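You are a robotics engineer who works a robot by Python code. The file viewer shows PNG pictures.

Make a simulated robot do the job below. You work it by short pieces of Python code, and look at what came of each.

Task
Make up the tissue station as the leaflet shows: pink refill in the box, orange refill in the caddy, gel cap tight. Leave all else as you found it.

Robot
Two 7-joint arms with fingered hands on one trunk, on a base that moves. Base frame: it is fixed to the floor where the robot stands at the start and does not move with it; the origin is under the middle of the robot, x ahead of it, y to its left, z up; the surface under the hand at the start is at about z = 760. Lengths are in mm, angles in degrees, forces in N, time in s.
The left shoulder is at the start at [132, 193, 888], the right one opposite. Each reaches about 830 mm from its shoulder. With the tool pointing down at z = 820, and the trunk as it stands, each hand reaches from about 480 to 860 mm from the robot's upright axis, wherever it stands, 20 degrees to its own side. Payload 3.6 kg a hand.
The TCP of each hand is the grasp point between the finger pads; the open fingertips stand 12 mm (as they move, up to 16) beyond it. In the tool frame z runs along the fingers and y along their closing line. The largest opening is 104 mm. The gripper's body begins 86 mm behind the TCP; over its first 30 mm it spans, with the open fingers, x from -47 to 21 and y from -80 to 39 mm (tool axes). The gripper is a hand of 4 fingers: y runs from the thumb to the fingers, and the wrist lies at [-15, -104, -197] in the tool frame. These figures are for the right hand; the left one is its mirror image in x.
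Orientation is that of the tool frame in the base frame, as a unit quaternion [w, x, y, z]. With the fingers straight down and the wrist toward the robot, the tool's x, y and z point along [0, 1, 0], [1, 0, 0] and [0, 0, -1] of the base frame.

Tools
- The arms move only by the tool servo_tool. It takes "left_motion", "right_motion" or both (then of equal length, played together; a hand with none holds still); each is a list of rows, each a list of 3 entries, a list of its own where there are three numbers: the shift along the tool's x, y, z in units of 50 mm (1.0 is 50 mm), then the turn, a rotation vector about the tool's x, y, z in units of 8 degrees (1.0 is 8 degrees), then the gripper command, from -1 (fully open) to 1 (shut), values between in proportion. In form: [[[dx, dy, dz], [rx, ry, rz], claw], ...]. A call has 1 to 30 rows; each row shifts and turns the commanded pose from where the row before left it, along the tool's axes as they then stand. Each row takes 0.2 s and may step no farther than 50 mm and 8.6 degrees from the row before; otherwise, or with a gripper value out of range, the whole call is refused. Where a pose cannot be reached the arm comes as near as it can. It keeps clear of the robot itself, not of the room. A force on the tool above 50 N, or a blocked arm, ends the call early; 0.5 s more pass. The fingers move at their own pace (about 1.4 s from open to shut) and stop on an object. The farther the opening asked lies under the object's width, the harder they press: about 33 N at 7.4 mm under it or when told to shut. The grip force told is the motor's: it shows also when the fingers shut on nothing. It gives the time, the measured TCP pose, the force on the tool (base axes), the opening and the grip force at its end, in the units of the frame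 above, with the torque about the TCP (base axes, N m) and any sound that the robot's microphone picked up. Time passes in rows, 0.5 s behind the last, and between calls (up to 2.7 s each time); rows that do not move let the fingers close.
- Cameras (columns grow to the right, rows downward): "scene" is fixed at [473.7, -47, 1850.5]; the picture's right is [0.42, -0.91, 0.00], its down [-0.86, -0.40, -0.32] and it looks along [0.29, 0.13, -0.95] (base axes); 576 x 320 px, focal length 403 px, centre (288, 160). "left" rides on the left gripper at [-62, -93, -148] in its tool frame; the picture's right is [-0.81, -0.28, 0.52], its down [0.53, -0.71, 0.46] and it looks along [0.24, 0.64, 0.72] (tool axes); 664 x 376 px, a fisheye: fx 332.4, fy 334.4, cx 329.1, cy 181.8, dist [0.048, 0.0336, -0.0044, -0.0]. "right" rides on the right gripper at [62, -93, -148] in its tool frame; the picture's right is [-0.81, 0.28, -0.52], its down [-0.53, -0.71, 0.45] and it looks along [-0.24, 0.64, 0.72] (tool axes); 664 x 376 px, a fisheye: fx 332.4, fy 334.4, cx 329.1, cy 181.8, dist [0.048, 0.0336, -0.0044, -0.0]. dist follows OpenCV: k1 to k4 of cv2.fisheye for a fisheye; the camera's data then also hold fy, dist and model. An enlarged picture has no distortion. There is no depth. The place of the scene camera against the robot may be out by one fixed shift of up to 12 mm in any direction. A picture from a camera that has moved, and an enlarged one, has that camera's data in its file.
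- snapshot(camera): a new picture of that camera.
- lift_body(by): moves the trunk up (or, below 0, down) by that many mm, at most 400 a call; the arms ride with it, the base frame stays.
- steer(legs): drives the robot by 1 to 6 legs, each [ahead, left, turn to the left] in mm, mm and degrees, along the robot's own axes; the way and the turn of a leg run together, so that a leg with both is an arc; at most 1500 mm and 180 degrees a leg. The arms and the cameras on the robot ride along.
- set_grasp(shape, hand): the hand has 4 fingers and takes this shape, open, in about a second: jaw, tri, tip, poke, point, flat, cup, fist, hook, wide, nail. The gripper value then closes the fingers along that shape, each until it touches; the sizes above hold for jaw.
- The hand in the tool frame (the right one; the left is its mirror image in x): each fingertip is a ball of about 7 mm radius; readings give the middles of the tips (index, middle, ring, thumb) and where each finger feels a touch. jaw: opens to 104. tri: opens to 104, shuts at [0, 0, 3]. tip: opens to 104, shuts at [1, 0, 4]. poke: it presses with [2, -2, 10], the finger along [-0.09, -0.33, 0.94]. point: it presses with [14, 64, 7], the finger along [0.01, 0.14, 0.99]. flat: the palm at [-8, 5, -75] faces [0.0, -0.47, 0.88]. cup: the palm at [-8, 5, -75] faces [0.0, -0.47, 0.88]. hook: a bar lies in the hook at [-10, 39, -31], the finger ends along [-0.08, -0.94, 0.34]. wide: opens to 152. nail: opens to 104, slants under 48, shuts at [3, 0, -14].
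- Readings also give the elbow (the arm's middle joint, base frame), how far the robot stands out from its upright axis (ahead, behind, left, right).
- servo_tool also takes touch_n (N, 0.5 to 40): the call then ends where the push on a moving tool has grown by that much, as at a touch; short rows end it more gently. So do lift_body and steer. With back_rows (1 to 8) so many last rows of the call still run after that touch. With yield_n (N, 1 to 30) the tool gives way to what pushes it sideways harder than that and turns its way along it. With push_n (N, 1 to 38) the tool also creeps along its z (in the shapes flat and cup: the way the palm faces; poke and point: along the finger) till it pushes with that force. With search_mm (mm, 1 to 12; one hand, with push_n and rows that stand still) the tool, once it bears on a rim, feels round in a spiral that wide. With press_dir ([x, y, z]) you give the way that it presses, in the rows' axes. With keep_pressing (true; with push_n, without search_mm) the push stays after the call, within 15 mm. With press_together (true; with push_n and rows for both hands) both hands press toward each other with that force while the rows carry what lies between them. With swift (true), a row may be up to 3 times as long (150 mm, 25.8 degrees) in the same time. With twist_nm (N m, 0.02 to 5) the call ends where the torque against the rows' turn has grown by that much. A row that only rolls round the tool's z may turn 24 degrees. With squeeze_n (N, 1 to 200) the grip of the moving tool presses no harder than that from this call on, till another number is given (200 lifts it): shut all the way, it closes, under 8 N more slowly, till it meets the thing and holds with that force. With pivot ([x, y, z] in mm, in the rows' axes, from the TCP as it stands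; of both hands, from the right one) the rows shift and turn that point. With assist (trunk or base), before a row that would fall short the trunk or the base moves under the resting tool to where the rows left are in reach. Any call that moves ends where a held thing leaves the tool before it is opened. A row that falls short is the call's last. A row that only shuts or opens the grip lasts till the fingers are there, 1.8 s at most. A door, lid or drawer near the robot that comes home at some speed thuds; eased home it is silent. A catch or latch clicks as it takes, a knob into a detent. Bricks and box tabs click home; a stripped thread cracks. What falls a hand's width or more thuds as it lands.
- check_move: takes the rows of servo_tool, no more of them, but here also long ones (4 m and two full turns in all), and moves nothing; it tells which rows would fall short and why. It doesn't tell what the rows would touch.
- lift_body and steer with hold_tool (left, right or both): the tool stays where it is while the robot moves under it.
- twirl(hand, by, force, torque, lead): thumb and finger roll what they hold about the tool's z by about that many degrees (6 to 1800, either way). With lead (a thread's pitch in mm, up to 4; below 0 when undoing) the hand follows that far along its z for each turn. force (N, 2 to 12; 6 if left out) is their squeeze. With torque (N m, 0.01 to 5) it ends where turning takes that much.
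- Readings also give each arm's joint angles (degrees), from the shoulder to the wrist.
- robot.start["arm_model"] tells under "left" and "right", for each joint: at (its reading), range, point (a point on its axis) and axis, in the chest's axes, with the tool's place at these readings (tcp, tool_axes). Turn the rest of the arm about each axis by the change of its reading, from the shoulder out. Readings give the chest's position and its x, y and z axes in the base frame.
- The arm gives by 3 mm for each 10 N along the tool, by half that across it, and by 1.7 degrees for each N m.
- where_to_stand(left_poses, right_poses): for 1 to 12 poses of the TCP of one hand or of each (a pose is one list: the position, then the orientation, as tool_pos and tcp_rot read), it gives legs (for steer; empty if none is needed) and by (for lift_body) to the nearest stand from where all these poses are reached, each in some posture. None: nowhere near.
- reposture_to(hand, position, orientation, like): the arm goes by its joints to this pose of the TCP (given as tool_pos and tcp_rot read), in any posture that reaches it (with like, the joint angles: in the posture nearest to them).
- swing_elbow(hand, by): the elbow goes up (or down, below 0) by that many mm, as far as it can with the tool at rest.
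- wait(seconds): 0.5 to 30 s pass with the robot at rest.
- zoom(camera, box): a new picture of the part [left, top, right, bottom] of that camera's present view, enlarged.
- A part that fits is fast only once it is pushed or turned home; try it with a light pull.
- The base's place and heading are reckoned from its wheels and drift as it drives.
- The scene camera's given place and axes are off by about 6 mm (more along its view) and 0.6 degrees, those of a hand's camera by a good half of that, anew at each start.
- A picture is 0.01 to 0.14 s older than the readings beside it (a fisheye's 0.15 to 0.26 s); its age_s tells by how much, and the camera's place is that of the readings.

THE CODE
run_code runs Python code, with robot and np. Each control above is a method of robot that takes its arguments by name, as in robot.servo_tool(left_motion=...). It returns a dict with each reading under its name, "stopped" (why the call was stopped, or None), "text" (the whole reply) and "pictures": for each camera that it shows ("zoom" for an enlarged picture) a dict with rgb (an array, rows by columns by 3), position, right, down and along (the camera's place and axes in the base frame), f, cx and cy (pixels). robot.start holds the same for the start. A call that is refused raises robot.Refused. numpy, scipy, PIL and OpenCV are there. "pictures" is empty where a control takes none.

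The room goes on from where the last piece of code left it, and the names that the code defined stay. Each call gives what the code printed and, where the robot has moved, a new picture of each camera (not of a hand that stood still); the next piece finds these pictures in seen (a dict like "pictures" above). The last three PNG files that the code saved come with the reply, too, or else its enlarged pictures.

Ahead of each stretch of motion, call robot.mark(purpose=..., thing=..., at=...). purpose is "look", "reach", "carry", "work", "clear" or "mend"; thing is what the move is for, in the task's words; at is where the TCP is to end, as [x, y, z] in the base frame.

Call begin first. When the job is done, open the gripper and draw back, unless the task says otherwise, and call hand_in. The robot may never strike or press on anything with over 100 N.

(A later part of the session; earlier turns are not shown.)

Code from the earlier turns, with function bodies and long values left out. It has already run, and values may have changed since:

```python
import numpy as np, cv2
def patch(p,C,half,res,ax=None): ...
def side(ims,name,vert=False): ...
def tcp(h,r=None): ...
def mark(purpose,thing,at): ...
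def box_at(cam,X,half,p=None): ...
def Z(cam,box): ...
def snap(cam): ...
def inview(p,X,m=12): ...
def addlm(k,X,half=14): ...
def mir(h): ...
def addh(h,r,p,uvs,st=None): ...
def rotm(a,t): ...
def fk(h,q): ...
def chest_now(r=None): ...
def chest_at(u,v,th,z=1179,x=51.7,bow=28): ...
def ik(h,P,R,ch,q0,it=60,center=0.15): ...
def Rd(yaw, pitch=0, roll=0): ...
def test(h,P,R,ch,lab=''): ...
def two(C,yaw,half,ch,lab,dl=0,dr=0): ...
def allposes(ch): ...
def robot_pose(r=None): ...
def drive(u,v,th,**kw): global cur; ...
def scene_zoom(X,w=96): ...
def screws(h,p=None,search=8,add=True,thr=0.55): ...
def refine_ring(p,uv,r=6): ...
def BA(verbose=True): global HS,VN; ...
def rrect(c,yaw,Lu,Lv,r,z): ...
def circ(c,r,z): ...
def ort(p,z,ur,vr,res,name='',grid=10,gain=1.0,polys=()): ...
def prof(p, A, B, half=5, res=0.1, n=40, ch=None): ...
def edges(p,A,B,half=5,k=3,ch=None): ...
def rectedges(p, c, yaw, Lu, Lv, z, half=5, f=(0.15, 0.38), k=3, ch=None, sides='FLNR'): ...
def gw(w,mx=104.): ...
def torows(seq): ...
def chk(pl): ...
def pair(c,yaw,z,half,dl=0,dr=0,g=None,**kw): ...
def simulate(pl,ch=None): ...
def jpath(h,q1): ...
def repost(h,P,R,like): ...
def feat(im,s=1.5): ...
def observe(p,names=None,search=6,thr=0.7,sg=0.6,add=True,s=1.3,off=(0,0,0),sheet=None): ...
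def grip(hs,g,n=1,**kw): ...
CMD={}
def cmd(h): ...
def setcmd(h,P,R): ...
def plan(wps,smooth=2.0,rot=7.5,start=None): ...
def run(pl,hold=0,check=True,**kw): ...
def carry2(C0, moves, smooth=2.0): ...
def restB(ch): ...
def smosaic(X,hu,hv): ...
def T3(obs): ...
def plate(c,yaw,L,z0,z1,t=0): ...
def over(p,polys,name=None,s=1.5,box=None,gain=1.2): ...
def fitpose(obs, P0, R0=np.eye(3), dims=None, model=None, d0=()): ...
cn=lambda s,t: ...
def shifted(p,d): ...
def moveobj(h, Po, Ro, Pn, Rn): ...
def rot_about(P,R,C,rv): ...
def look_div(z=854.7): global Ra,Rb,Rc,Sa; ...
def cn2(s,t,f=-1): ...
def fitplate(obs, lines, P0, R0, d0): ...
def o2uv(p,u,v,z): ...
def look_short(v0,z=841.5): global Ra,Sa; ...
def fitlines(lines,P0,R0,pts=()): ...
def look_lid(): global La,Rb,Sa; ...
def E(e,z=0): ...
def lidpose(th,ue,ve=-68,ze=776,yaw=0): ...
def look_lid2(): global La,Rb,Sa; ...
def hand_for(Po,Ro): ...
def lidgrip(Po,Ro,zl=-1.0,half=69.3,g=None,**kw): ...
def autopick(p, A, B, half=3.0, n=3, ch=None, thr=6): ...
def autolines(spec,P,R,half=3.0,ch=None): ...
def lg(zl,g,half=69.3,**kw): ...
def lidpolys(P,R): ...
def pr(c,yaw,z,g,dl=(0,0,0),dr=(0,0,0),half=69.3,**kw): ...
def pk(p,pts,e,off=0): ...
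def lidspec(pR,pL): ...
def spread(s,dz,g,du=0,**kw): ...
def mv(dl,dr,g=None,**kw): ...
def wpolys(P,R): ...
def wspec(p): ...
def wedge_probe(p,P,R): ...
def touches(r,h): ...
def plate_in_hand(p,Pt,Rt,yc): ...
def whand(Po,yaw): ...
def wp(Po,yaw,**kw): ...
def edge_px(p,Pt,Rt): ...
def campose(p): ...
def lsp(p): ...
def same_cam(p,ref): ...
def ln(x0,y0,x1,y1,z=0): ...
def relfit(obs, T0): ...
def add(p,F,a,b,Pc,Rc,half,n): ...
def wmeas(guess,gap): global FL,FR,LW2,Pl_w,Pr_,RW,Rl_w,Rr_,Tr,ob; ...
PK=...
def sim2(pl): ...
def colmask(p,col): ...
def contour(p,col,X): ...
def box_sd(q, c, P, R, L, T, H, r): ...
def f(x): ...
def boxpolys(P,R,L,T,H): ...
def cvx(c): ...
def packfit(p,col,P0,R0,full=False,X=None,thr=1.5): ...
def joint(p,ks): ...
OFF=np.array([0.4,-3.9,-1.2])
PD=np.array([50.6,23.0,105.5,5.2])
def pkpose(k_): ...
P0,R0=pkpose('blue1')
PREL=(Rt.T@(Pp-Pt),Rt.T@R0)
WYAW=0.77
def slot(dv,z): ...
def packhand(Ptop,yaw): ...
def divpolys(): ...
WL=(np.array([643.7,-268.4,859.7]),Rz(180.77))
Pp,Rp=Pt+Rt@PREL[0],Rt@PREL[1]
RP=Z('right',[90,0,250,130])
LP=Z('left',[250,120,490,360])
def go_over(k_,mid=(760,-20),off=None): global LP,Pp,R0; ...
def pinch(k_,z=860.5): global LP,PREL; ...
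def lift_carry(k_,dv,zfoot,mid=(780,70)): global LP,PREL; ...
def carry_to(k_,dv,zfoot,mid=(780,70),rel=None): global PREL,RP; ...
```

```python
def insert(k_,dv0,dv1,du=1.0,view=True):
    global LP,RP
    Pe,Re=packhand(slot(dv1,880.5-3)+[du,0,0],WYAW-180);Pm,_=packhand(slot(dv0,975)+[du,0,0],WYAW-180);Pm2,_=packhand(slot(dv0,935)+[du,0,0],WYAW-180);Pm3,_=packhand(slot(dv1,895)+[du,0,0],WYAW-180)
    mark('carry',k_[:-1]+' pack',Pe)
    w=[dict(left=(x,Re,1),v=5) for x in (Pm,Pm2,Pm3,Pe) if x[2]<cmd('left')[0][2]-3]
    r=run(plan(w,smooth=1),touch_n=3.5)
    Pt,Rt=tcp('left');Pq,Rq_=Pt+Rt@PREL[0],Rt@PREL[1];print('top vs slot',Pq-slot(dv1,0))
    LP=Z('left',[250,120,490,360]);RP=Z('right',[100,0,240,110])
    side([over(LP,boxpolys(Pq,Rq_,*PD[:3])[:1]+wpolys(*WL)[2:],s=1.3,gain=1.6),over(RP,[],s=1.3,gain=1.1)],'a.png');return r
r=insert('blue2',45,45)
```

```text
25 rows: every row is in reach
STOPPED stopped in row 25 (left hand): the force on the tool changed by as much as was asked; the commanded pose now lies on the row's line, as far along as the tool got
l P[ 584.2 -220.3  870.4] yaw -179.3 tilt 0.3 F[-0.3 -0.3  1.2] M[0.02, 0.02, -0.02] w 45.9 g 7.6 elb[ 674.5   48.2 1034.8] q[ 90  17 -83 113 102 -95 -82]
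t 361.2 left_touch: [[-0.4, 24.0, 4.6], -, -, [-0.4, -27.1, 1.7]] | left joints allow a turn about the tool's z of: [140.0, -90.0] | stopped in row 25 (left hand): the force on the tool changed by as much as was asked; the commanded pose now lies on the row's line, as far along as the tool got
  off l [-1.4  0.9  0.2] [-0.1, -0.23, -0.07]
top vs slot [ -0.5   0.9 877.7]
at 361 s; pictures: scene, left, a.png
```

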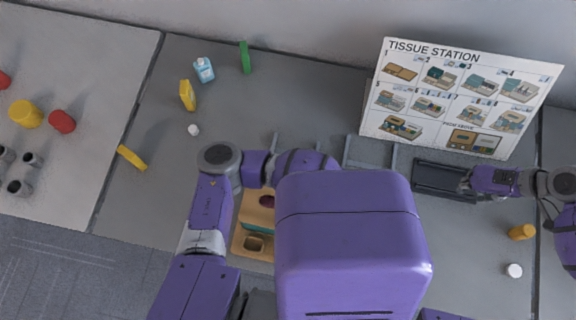

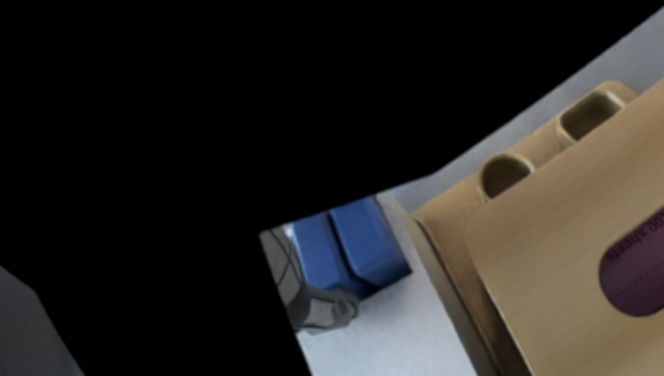

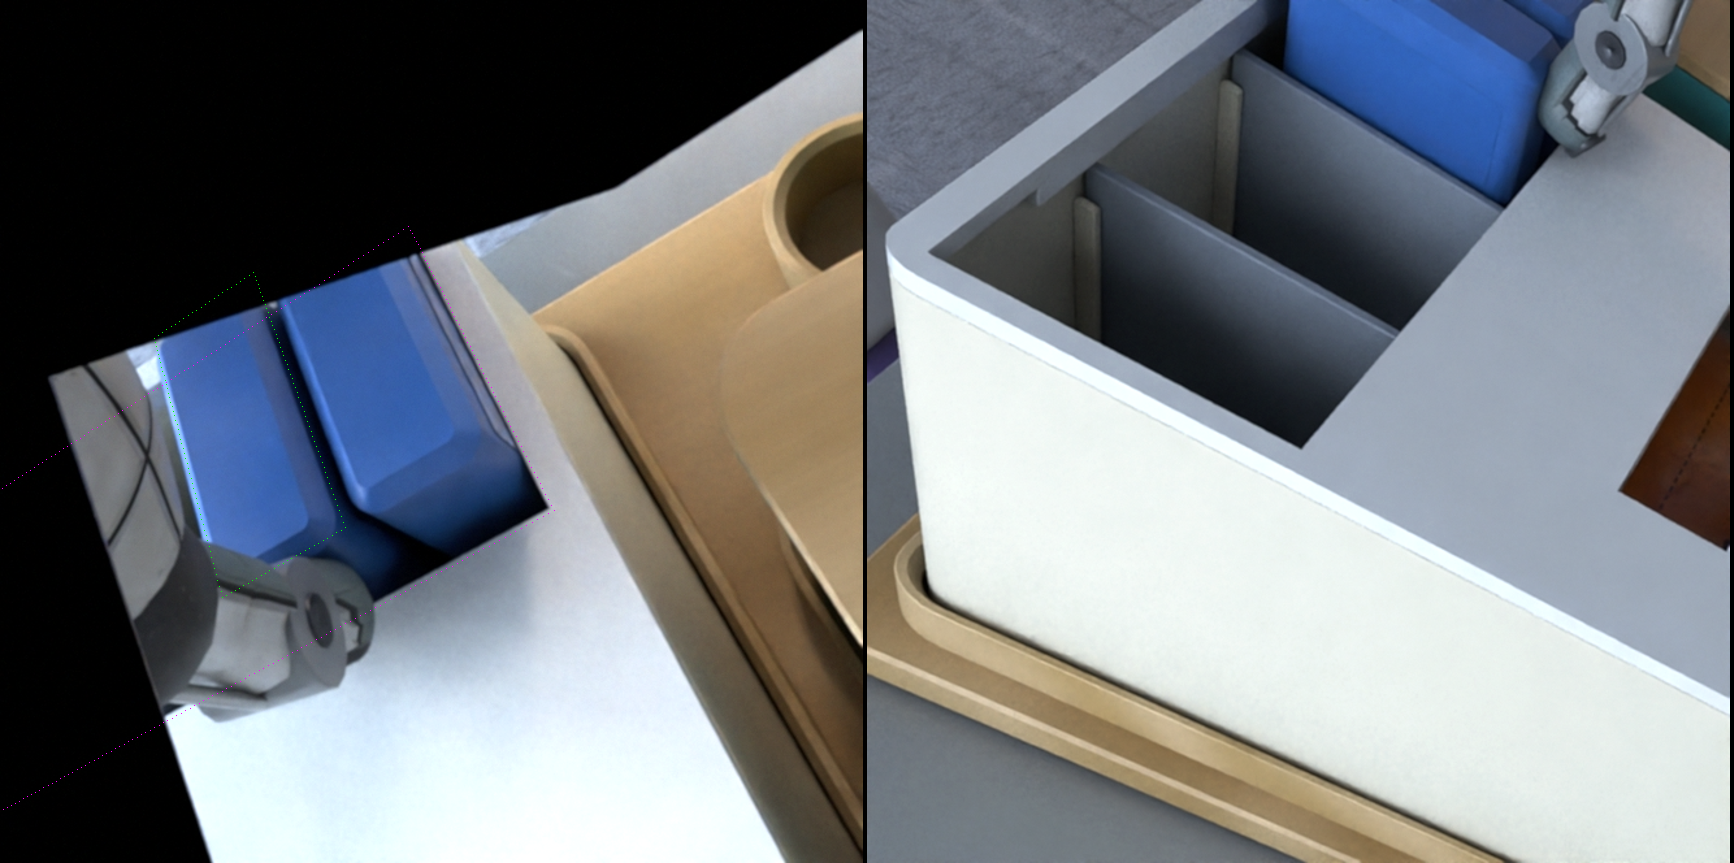

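```python
def release():
    CMD.pop('left',None);P,R=cmd('left');mark('clear','pack',P+[0,0,30])
    return run(plan([dict(left=(P+[0,0,1],R,gw(70)),n=3)],smooth=0))
release()
go_over('yellow1',mid=(730,-30))
RP=Z('right',[100,0,240,110]);over(RP,[],'b.png',s=1.2,gain=1.1);pass
```

```text
3 rows: every row is in reach
l P[ 586.  -220.8  871.5] yaw -179.3 tilt 0.3 F[0.5 0.8 0.1] M[0.0, 0.0, 0.01] w 70.0 g 0.1 elb[ 676.3   54.1 1035.2] q[ 90  17 -82 113 102 -95 -82]
t 362.9 left joints allow a turn about the tool's z of: [140.0, -90.0]
  off l [ 1.7 -0.5  0.1] [-0.0, 0.0, 0.0]
34 rows: every row is in reach
l P[714.7 346.9 892.3] yaw 67.6 tilt 0.4 F[-0.6 -0.2 -0.2] M[-0.0, -0.02, 0.01] w 70.0 g 0.1 elb[ 396.7  303.4 1192.4] q[ 83  98 -76 113  47 -71  98]
t 371.2 left_mean force: [-0.15, 0.26, 0.06] | right_mean force: [-0.02, 0.07, 0.1] | left joints allow a turn about the tool's z of: [50.0, -110.0]
  off l [ 4.3 -0.8 -0.7] [-0.12, 0.4, -0.04]
pack shift [-0.3, 1.4, 0.1] n 331 inl 0.93
at 371 s; pictures: scene, left, a.png, b.png
```

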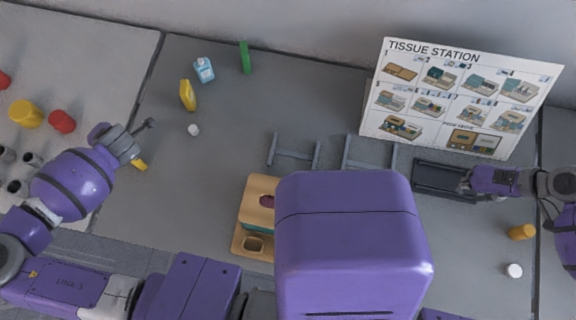

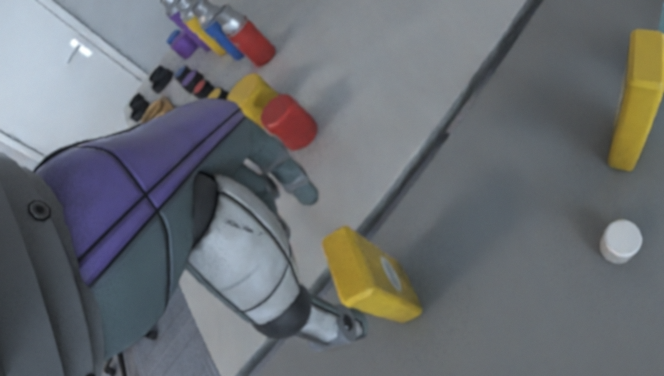

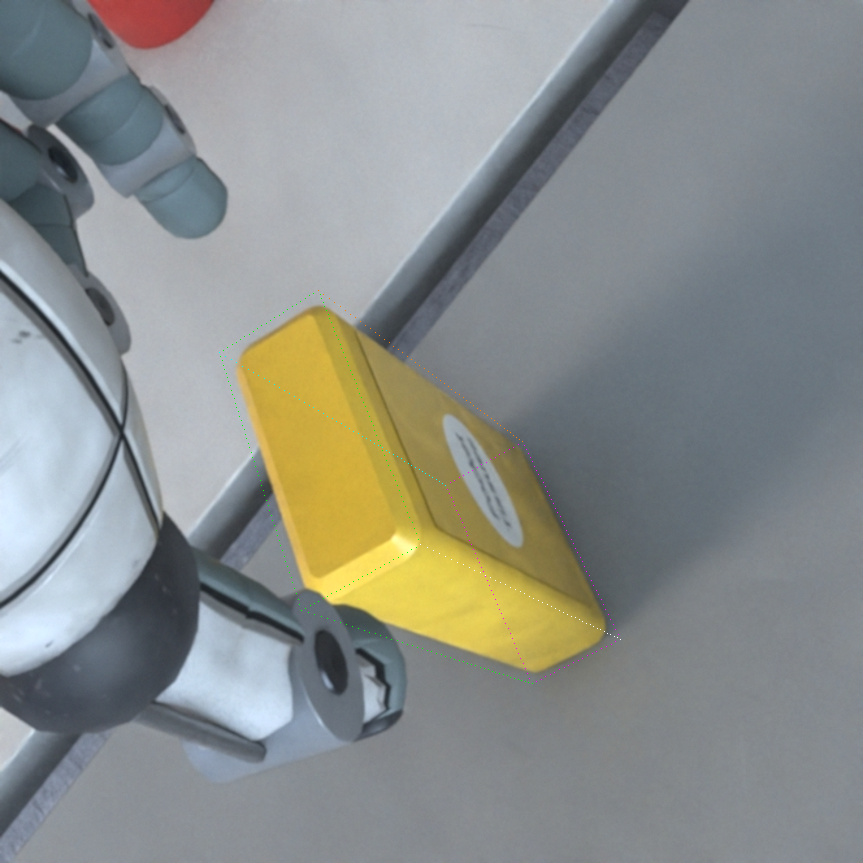

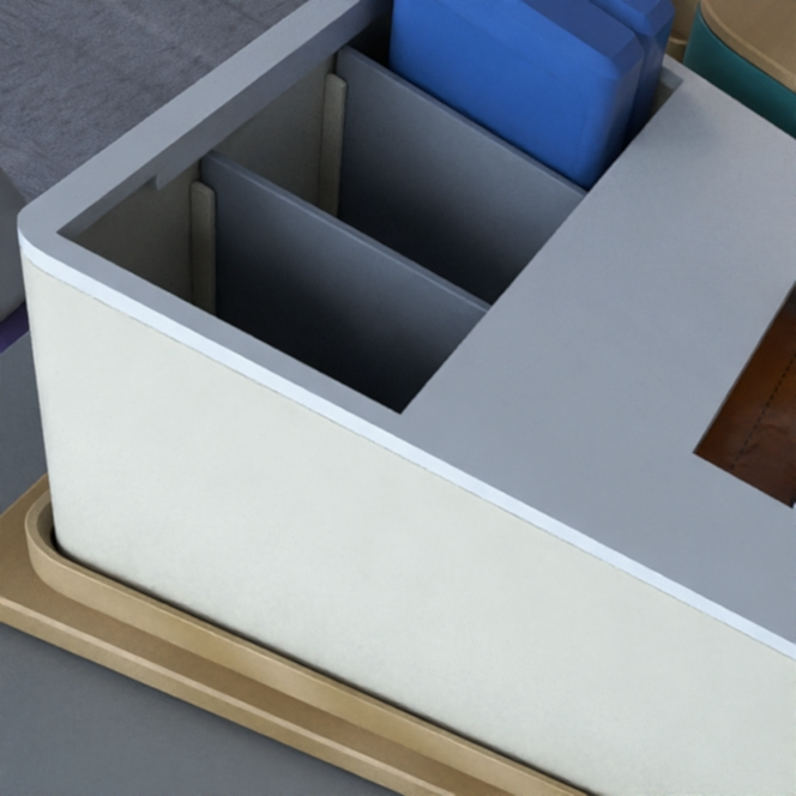

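```python
def pinch(k_,z=861):
    global PREL,LP
    y=np.degrees(np.arctan2(R0[1,0],R0[0,0]));Pt,Rt=tcp('left');Pc,Rc=cmd('left');e=(Pt-Pc)*[0.9,0.9,0.8]
    mark('reach',k_[:-1]+' pack',[Pp[0],Pp[1],z])
    r=run(plan([dict(left=(np.array([Pp[0],Pp[1],z])-e,Rd(y),gw(66)),v=9)]),hold=1)
    Pt,Rt=tcp('left');d=(Pt-Pp)@R0;print('tcp in pack frame',d)
    if abs(d[1])>3.5 or abs(d[0])>6: print('NOT CLOSED');return False
    r=grip('left',1,1,squeeze_n=8)
    Pt,Rt=tcp('left');PREL=(Rt.T@(Pp-Pt),Rt.T@R0)
    return True
if pinch('yellow1'): lift_carry('yellow1',13,890)
```

```text
6 rows: every row is in reach
l P[710.  348.1 861.9] yaw 67.6 tilt 0.4 F[ 0.5 -0.3  0.3] M[0.03, 0.01, 0.01] w 66.0 g 0.0 elb[ 401.2  305.3 1186.1] q[ 80  96 -79 111  43 -67 102]
t 372.7 left joints allow a turn about the tool's z of: [50.0, -110.0]
  off l [ 3.7 -1.8  0.3] [-0.12, 0.4, -0.17]
tcp in pack frame [-1.1 -0.3 -4.9]
l P[709.8 348.2 862. ] yaw 67.6 tilt 0.4 F[-0.3 -0.6 -0.1] M[-0.01, 0.0, 0.03] w 47.4 g 7.5 elb[ 401.2  305.3 1186.1] q[ 80  96 -79 111  44 -67 102]
t 374.0 left_mean force: [0.07, 0.03, 0.36] | left_touch: [[0.5, 24.9, 3.7], -, -, [-0.2, -25.8, 2.3]] | right_mean force: [0.11, 0.1, 0.03] | left joints allow a turn about the tool's z of: [50.0, -110.0]
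  tips [[0.3, 30.3, 3.6], [9.8, -3.9, -48.8], [25.7, -6.7, -56.1], [0.4, -32.0, 3.3]]
5 rows: every row is in reach
l P[709.9 349.8 891.7] yaw 67.6 tilt 0.3 F[-0.9  0.3 -0.2] M[-0.01, 0.0, 0.03] w 45.9 g 7.8 elb[ 391.4  306.9 1194.6] q[ 82  99 -76 113  47 -70  98]
t 375.6 left_mean force: [0.22, 0.2, -0.35] | left_touch: [[0.1, 25.1, 4.0], -, -, [-0.2, -25.4, 2.4]] | right_mean force: [0.04, -0.03, 0.03] | left joints allow a turn about the tool's z of: [50.0, -110.0]
  off l [ 3.7 -0.2  0.1] [-0.15, 0.29, -0.17]
pack shift [-1.7, -0.8, -1.4, 0.7, 0.4, 0.2] n 333 inl 0.99
foot in hand: assumed [ -0.5   1.5 100.7] seen [  2.    1.1 102.1] top seen [ 1.3 -0.3 -3.4]
at 376 s; pictures: scene, left, a.png
```

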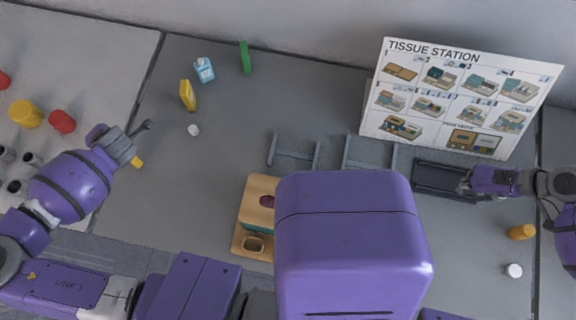

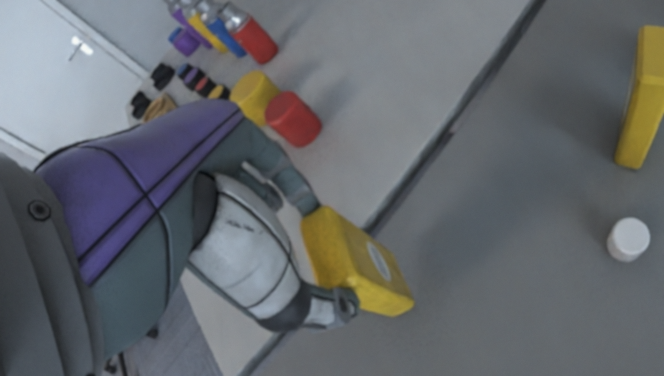

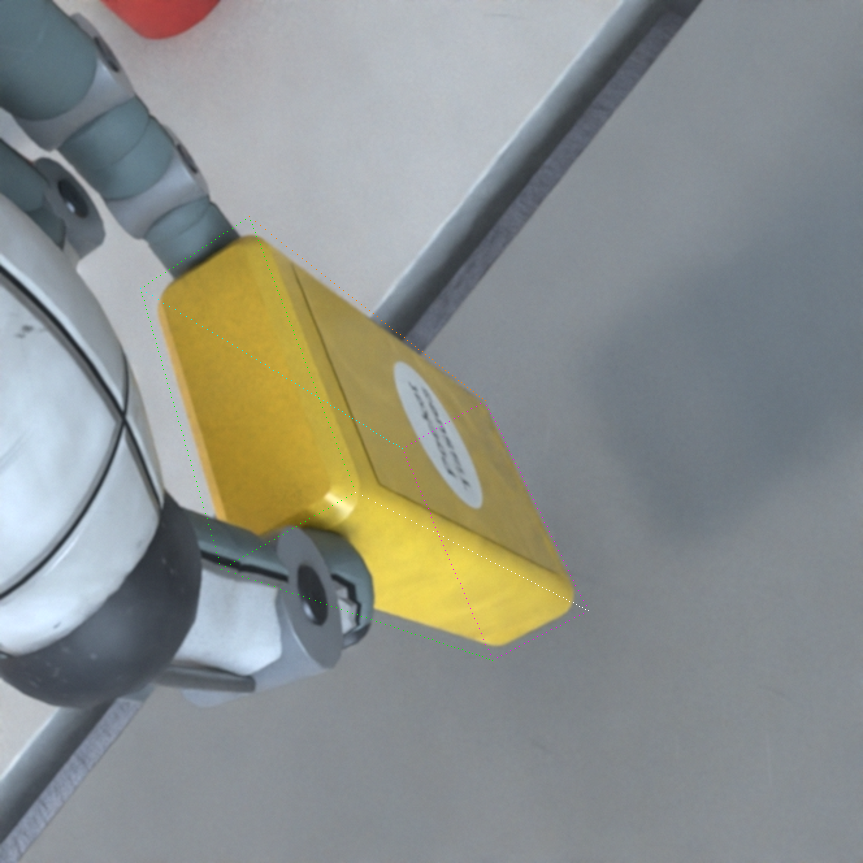

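```python
r=carry_to('yellow1',12,890,mid=(730,60),rel=[1.5,0.3,-4.0])
```

```text
34 rows: every row is in reach
l P[ 587.4 -254.   992.5] yaw -179.3 tilt 0.3 F[-0.3 -0.3 -0.4] M[0.01, 0.01, 0.02] w 45.9 g 8.1 elb[ 710.8    9.2 1117. ] q[106   9 -76 110 120 -96 -73]
t 383.5 left_mean force: [-0.1, -0.06, -0.59] | left_touch: [[0.4, 25.1, 3.9], -, -, [0.5, -25.8, 3.0]] | right_mean force: [-0.25, -0.01, -0.4] | left joints allow a turn about the tool's z of: [110.0, -90.0]
  off l [0.3 1.6 1. ] [0.1, 0.23, -0.07]
foot vs slot [ -0.2   1.8 891. ]
at 384 s; pictures: scene, left, b.png
```

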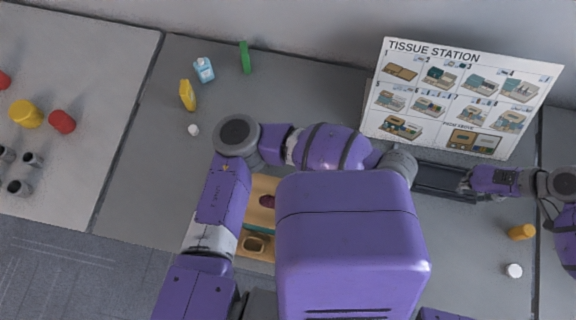

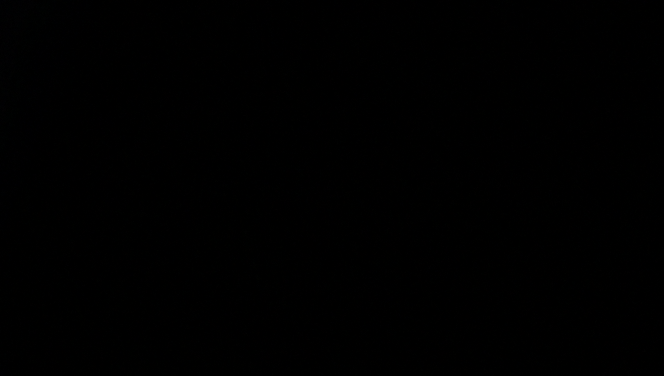

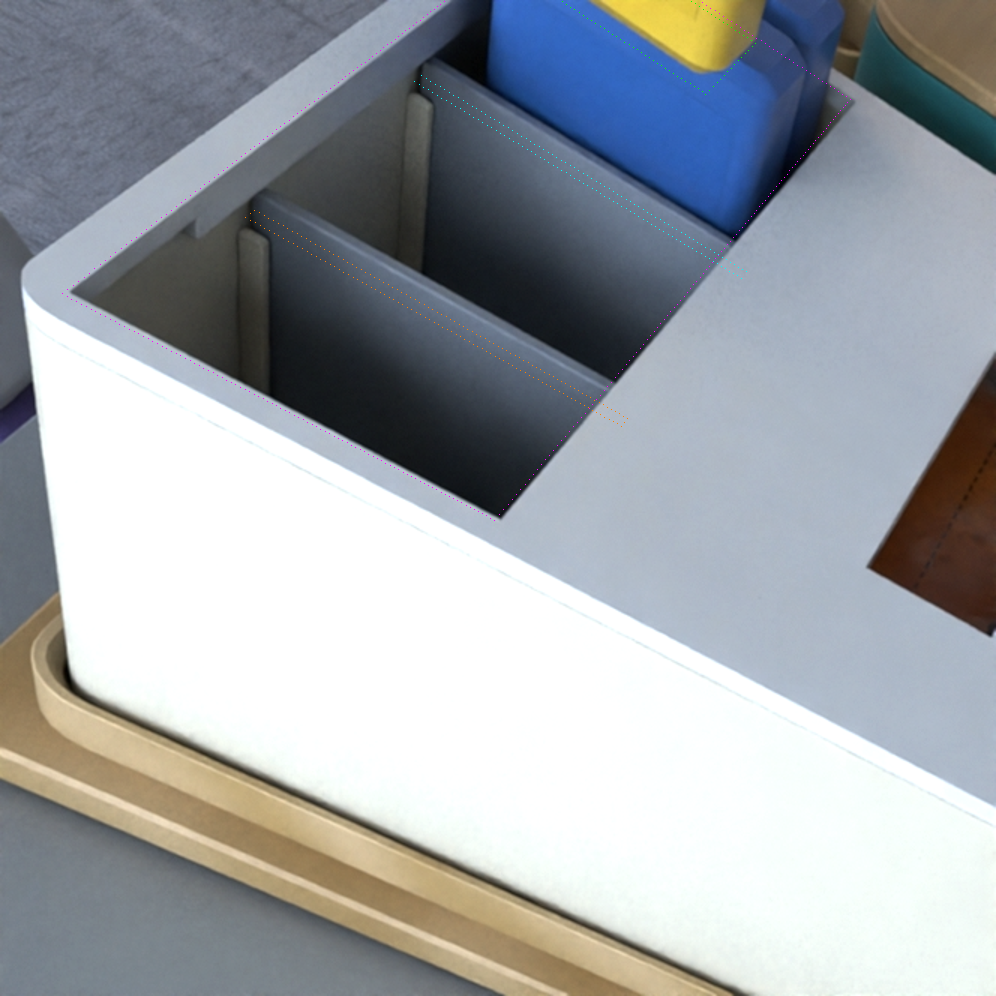

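```python
r=insert('yellow1',10.5,14,du=0.3)
```

```text
25 rows: every row is in reach
l P[ 585.8 -252.4  875.6] yaw -179.3 tilt 0.3 F[0.2 0.4 1.2] M[-0.01, 0.0, 0.02] w 45.4 g 7.4 elb[ 690.5   21.3 1053. ] q[ 95  11 -87 108 106 -91 -82]
t 388.9 left_touch: [[-0.4, 26.2, 3.9], -, -, [-1.9, -25.1, 3.0]] | left joints allow a turn about the tool's z of: [130.0, -100.0]
  off l [-1.6  1.3  2.1] [0.1, 0.23, -0.07]
top vs slot [ -1.3   1.3 879.6]
at 389 s; pictures: scene, left, a.png
```

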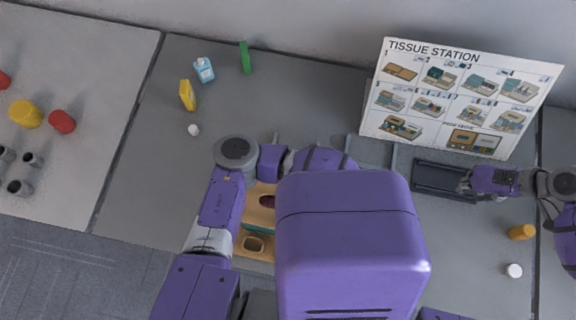

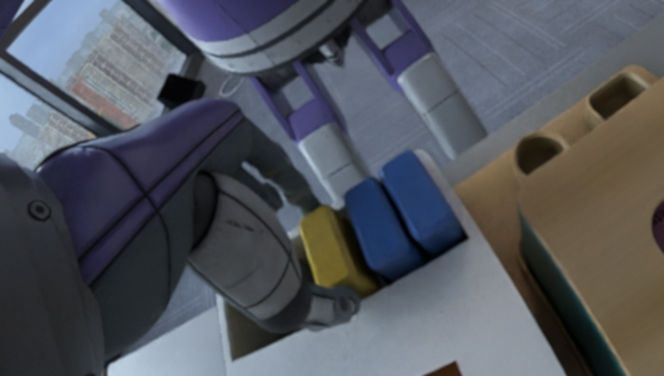

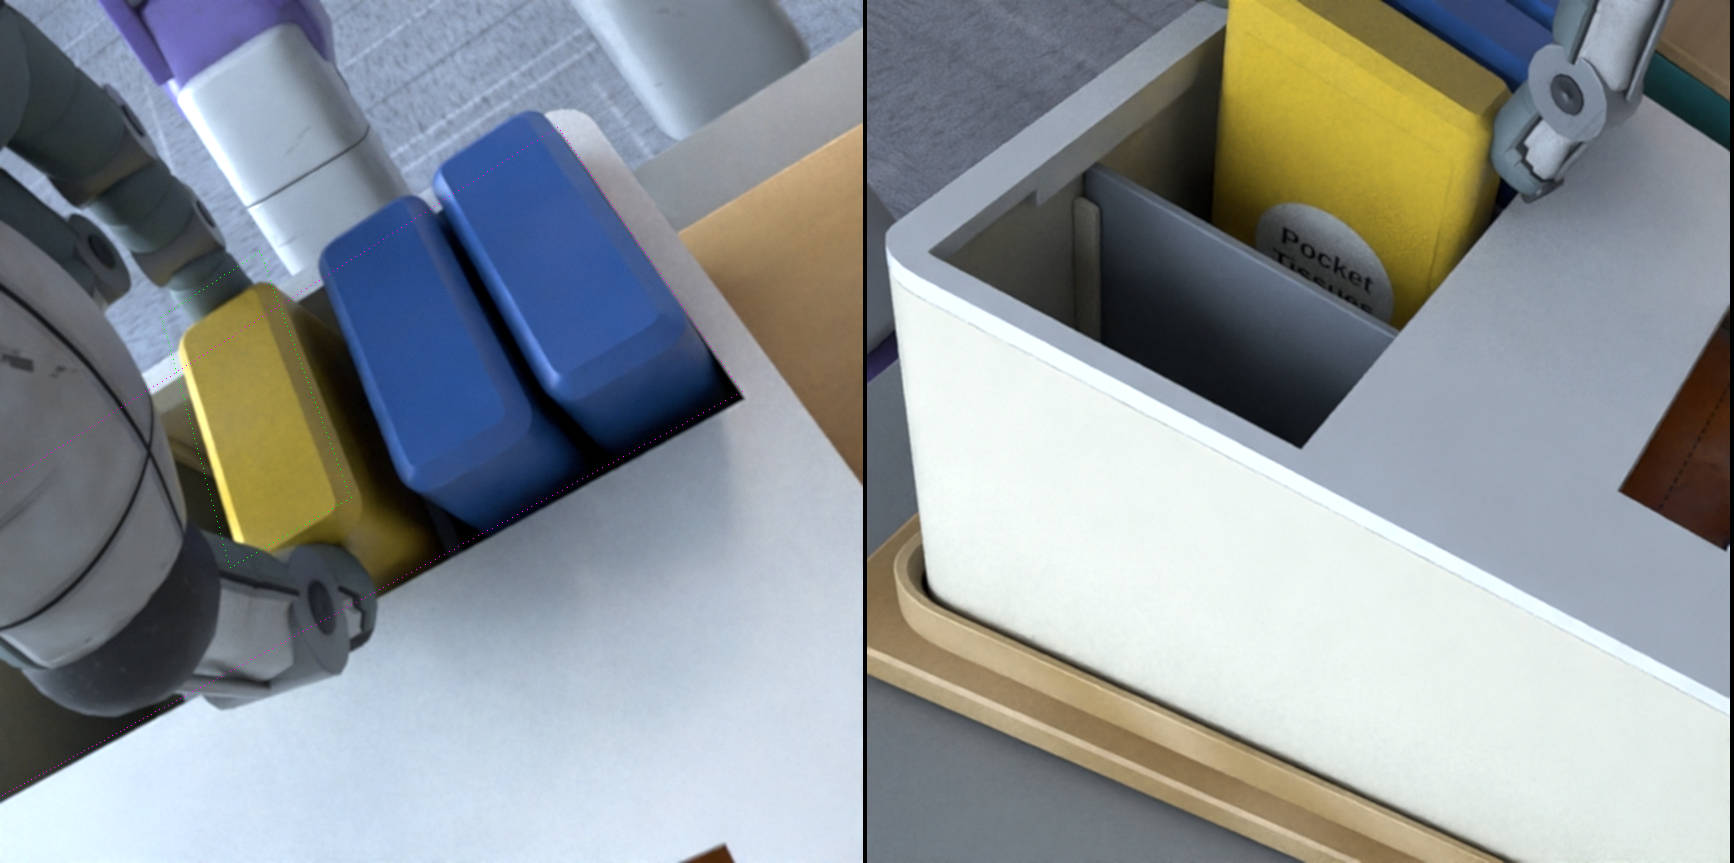

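```python
def release():
    P,R=cmd('left');mark('clear','pack',P+[0,0,30])
    return run(plan([dict(left=(P+[0,0,1.5],R,gw(70)),n=3)],smooth=0))
release()
go_over('yellow2',mid=(770,-60))
```

```text
3 rows: every row is in reach
l P[ 586.9 -254.4  877.3] yaw -179.3 tilt 0.3 F[ 0.1  0.5 -0.3] M[0.01, 0.03, 0.01] w 69.8 g 0.1 elb[ 690.5   21.3 1053. ] q[ 95  11 -86 108 106 -91 -82]
t 390.6 left joints allow a turn about the tool's z of: [130.0, -100.0]
  off l [-0.5 -0.8  2.3] [0.1, 0.23, -0.07]
27 rows: every row is in reach
l P[929.5 259.6 891.8] yaw 13.5 tilt 0.5 F[-0.7  0.2  0. ] M[-0.04, 0.03, 0.0] w 69.8 g 0.1 elb[ 539.5  271.6 1126.4] q[ 97  68 -75  79  66 -51  31]
t 396.7 left_mean force: [-0.1, 0.24, 0.1] | right_mean force: [0.08, -0.01, -0.03] | left joints allow a turn about the tool's z of: [60.0, -100.0]
  off l [ 4.2 -0.5 -1.2] [-0.25, 0.4, -0.38]
pack shift [0.1, 1.1, -0.3] n 349 inl 0.98
at 397 s; pictures: scene, left, a.png
```

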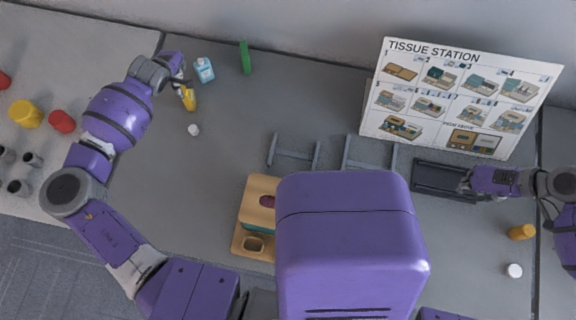

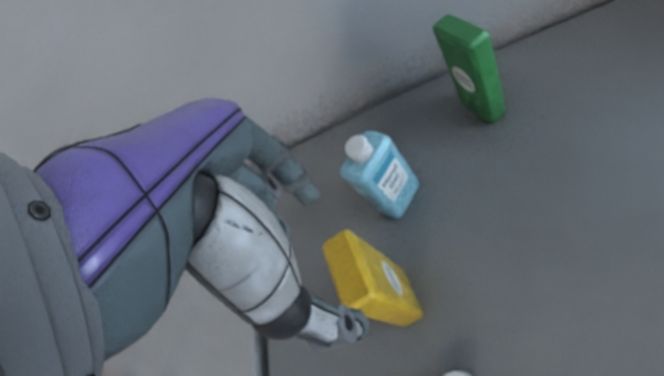

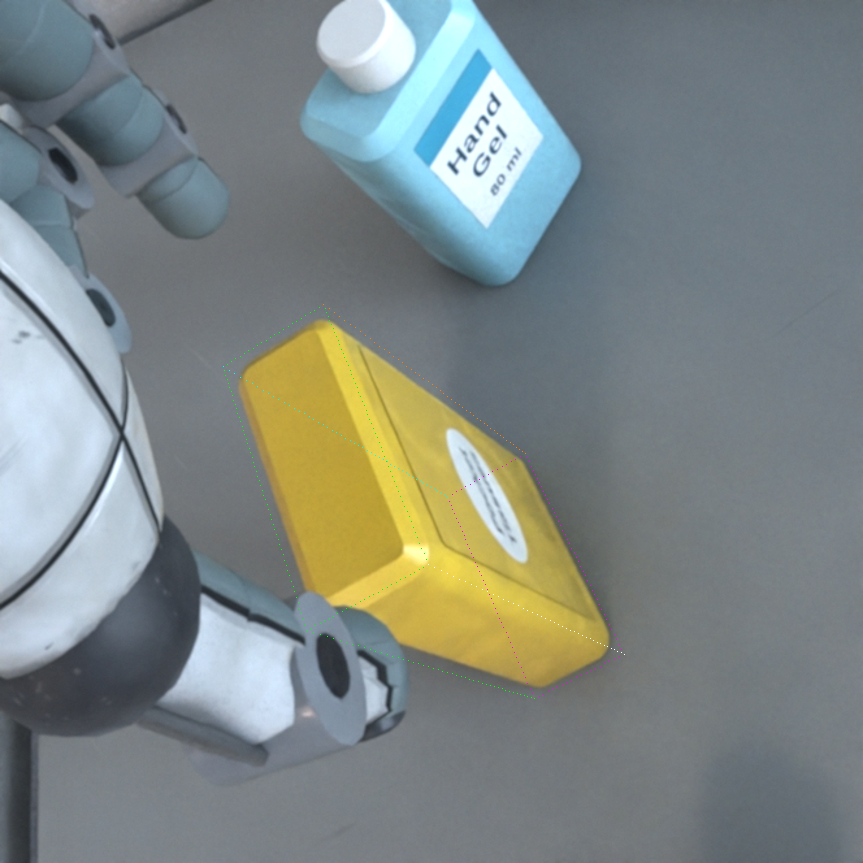

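```python
LG2=Z('left',[330,120,440,230]);LGr=Z('left',[410,5,540,135])
if pinch('yellow2',z=860): lift_carry('yellow2',-13,890)
```

```text
6 rows: every row is in reach
l P[924.1 260.  860.3] yaw 13.4 tilt 0.5 F[ 0.1  1.  -0.7] M[0.03, -0.01, 0.02] w 68.1 g 0.0 elb[ 538.2  271.6 1116. ] q[ 93  68 -76  78  64 -46  32]
t 398.3 left joints allow a turn about the tool's z of: [60.0, -100.0]
  off l [ 2.4 -1.6 -0.7] [-0.25, 0.4, -0.17]
tcp in pack frame [-1.6 -0.8 -6.5]
l P[924.1 260.2 860.3] yaw 13.5 tilt 0.5 F[ 0.1 -0.3 -0.2] M[0.02, -0.02, 0.04] w 44.4 g 7.8 elb[ 538.4  269.6 1116.6] q[ 93  68 -76  78  64 -46  32]
t 400.0 left_mean force: [0.01, -0.02, 0.04] | left_touch: [[0.4, 23.4, 3.7], -, -, [0.5, -27.5, 2.1]] | right_mean force: [-0.14, -0.07, 0.06] | left joints allow a turn about the tool's z of: [60.0, -100.0]
  tips [[0.3, 26.8, 4.2], [9.4, -2.8, -52.0], [25.3, -7.5, -59.3], [-0.6, -33.8, 2.1]]
5 rows: every row is in reach
l P[924.5 258.8 890.6] yaw 13.5 tilt 0.5 F[ 0.1  0.5 -0.2] M[0.02, -0.02, 0.01] w 43.6 g 7.9 elb[ 531.2  275.  1125.6] q[ 95  69 -74  80  65 -51  32]
t 401.6 left_mean force: [-0.32, -0.1, -0.03] | left_touch: [[0.5, 21.6, 4.1], -, -, [0.6, -28.2, 3.2]] | right_mean force: [-0.13, -0.06, -0.08] | left joints allow a turn about the tool's z of: [60.0, -110.0]
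  off l [ 2.8 -2.8 -0.4] [-0.25, 0.4, -0.07]
pack shift [-4.4, 0.7, 1.0, 0.1, -0.8, 0.4] n 334 inl 0.99
foot in hand: assumed [ 0.8  2.4 99. ] seen [ 2.3 -0.3 98. ] top seen [ 2.2 -2.6 -7.5]
at 402 s; pictures: scene, left, a.png
```

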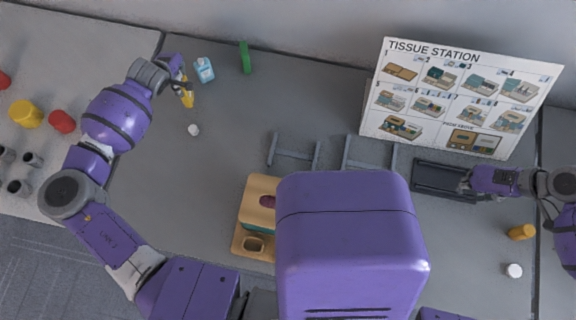

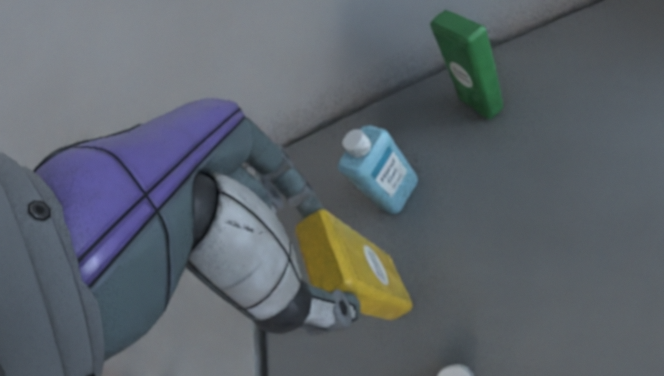

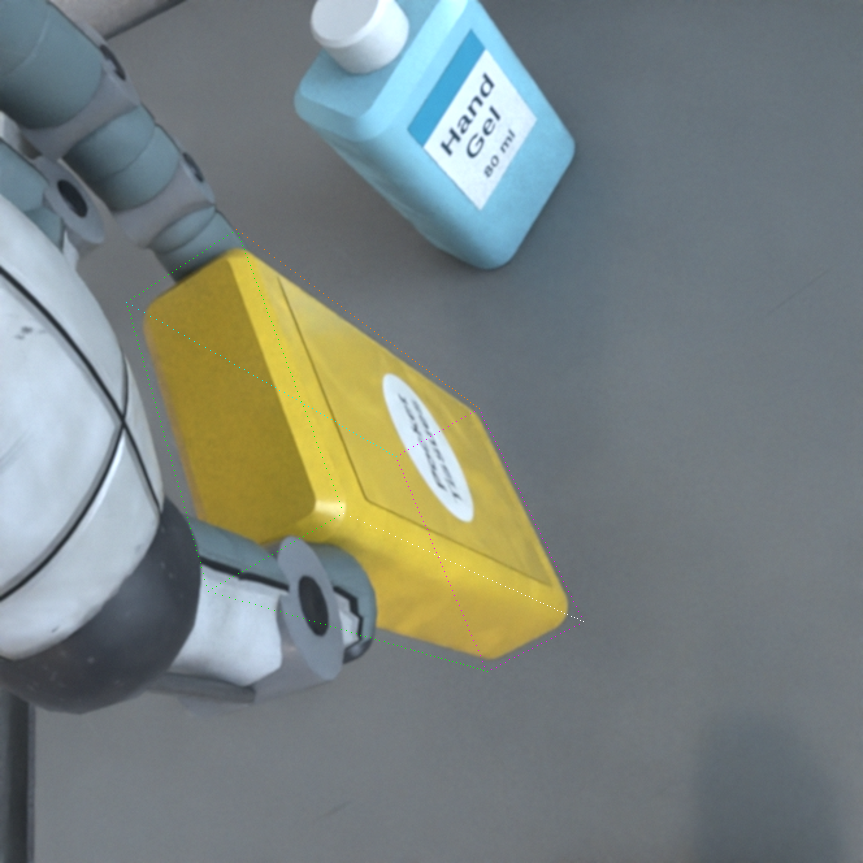

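```python
r=carry_to('yellow2',-12,890,mid=(790,30),rel=[2.2,-1.7,-7])
```

```text
27 rows: every row is in reach
l P[ 586.3 -279.3  988.4] yaw -179.4 tilt 0.4 F[ 0.1 -0.4  0.4] M[0.03, 0.0, -0.01] w 43.8 g 8.4 elb[ 711.1  -11.  1111.9] q[106   4 -77 107 119 -96 -73]
t 407.8 left_mean force: [0.14, -0.1, -0.07] | left_touch: [[-0.7, 22.7, 4.6], -, -, [-0.3, -28.2, 3.1]] | right_mean force: [0.23, -0.33, 0.27] | left joints allow a turn about the tool's z of: [110.0, -100.0]
  off l [ 0.9 -0.4 -0.1] [-0.13, 0.34, -0.16]
foot vs slot [  0.3  -0.6 889.9]
at 408 s; pictures: scene, left, b.png
```

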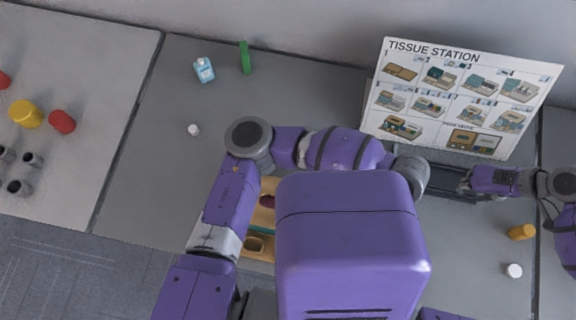

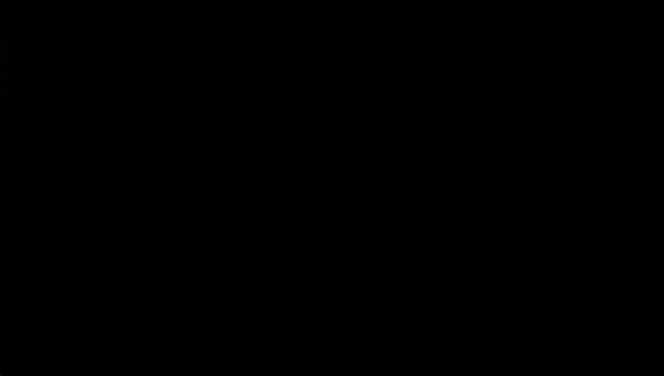

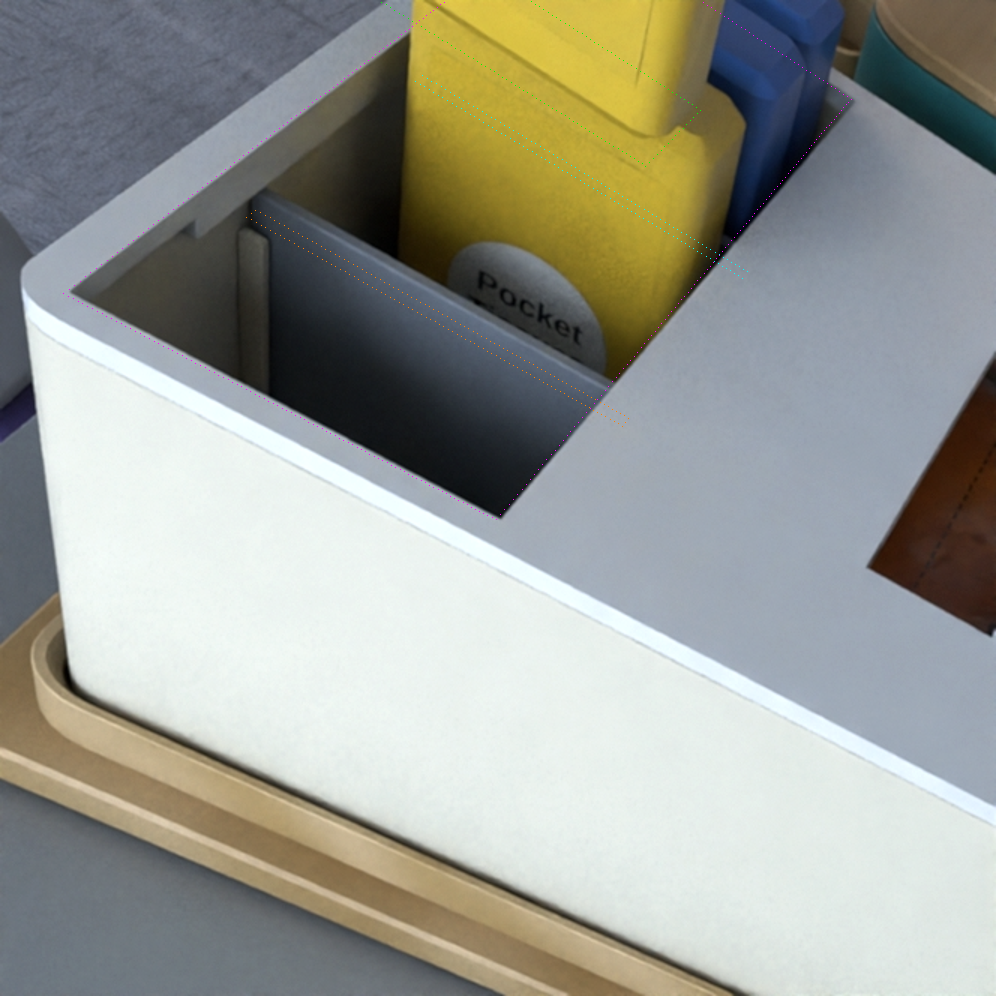

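```python
r=insert('yellow2',-12,-12,du=0.3)
```

```text
25 rows: every row is in reach
STOPPED stopped in row 25 (left hand): the force on the tool changed by as much as was asked; the commanded pose now lies on the row's line, as far along as the tool got
l P[ 586.9 -279.3  873.6] yaw -179.4 tilt 0.2 F[-1.1  0.2  1. ] M[-0.02, -0.03, -0.03] w 43.6 g 8.0 elb[ 694.    -1.9 1056.9] q[ 96   6 -88 103 106 -89 -82]
t 413.6 left_touch: [[-0.1, 22.6, 4.3], -, -, [0.8, -28.1, 2.5]] | left joints allow a turn about the tool's z of: [120.0, -150.0] | stopped in row 25 (left hand): the force on the tool changed by as much as was asked; the commanded pose now lies on the row's line, as far along as the tool got
  off l [ 1.1 -0.3  3.1] [-0.15, 0.18, -0.16]
top vs slot [  1.5  -0.3 880.6]
at 414 s; pictures: scene, left, a.png
```

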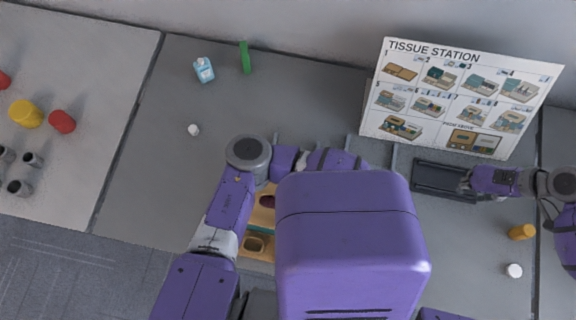

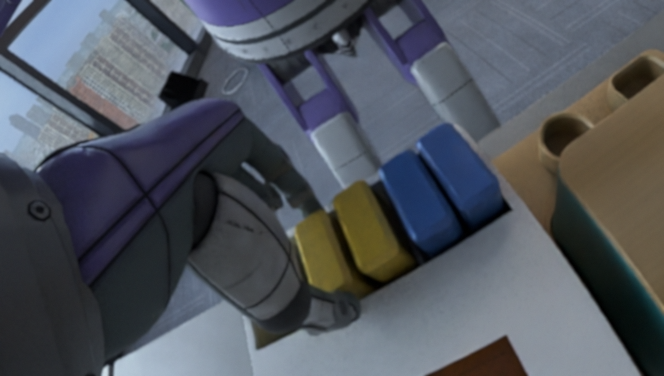

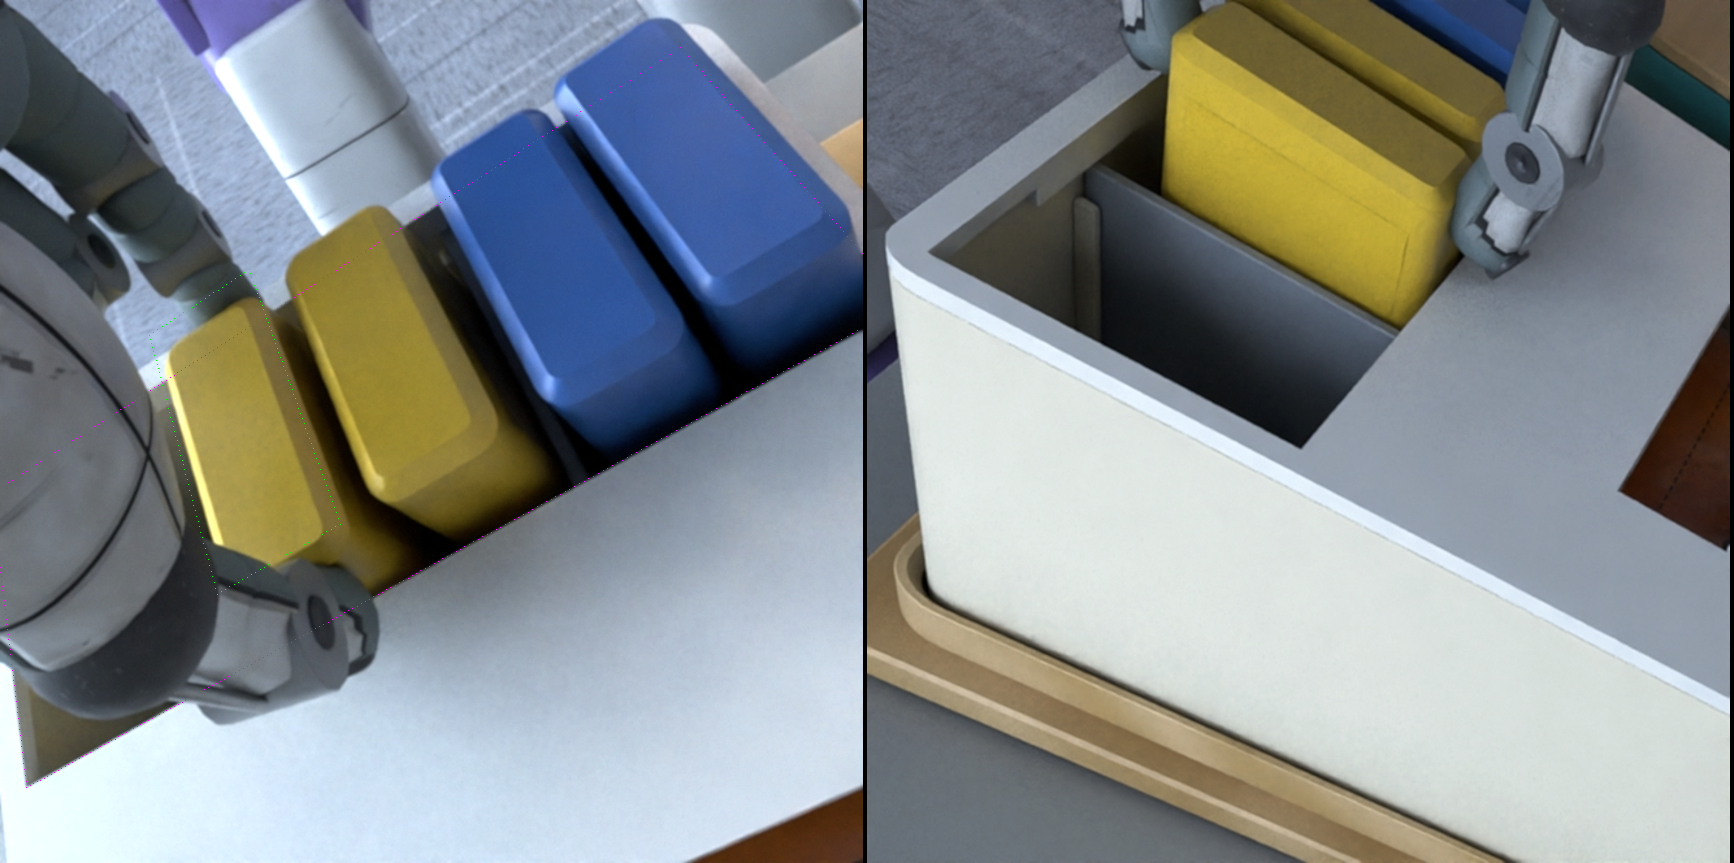

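```python
Pg,Rg=packfit(LGr,'green',pkpose('green1')[0]+OFF,pkpose('green1')[1],X=pkpose('green1')[0]+[0,-3,-10]);print(Pg)
P,R=cmd('left');y=PK['green1'][2]
pl=plan([dict(left=(P+[2,2,30],R,gw(70)),v=16),dict(left=([800,-90,945],Rd(-85),gw(70)),v=42,rot=8.5),dict(left=([Pg[0]-50,Pg[1]-35,922],Rd(y-15),gw(70)),v=42,rot=8.5),dict(left=([Pg[0],Pg[1],893],Rd(y),gw(70)),v=20,rot=8),dict(left=([Pg[0],Pg[1],860],Rd(y),gw(70)),v=20,rot=8)])
chk(pl)
```

```text
pack shift [-1.5, 1.8, 0.9] n 549 inl 0.91
[1082.4  135.   866.8]
31 rows: every row is in reach
at 414 s; pictures: scene
```

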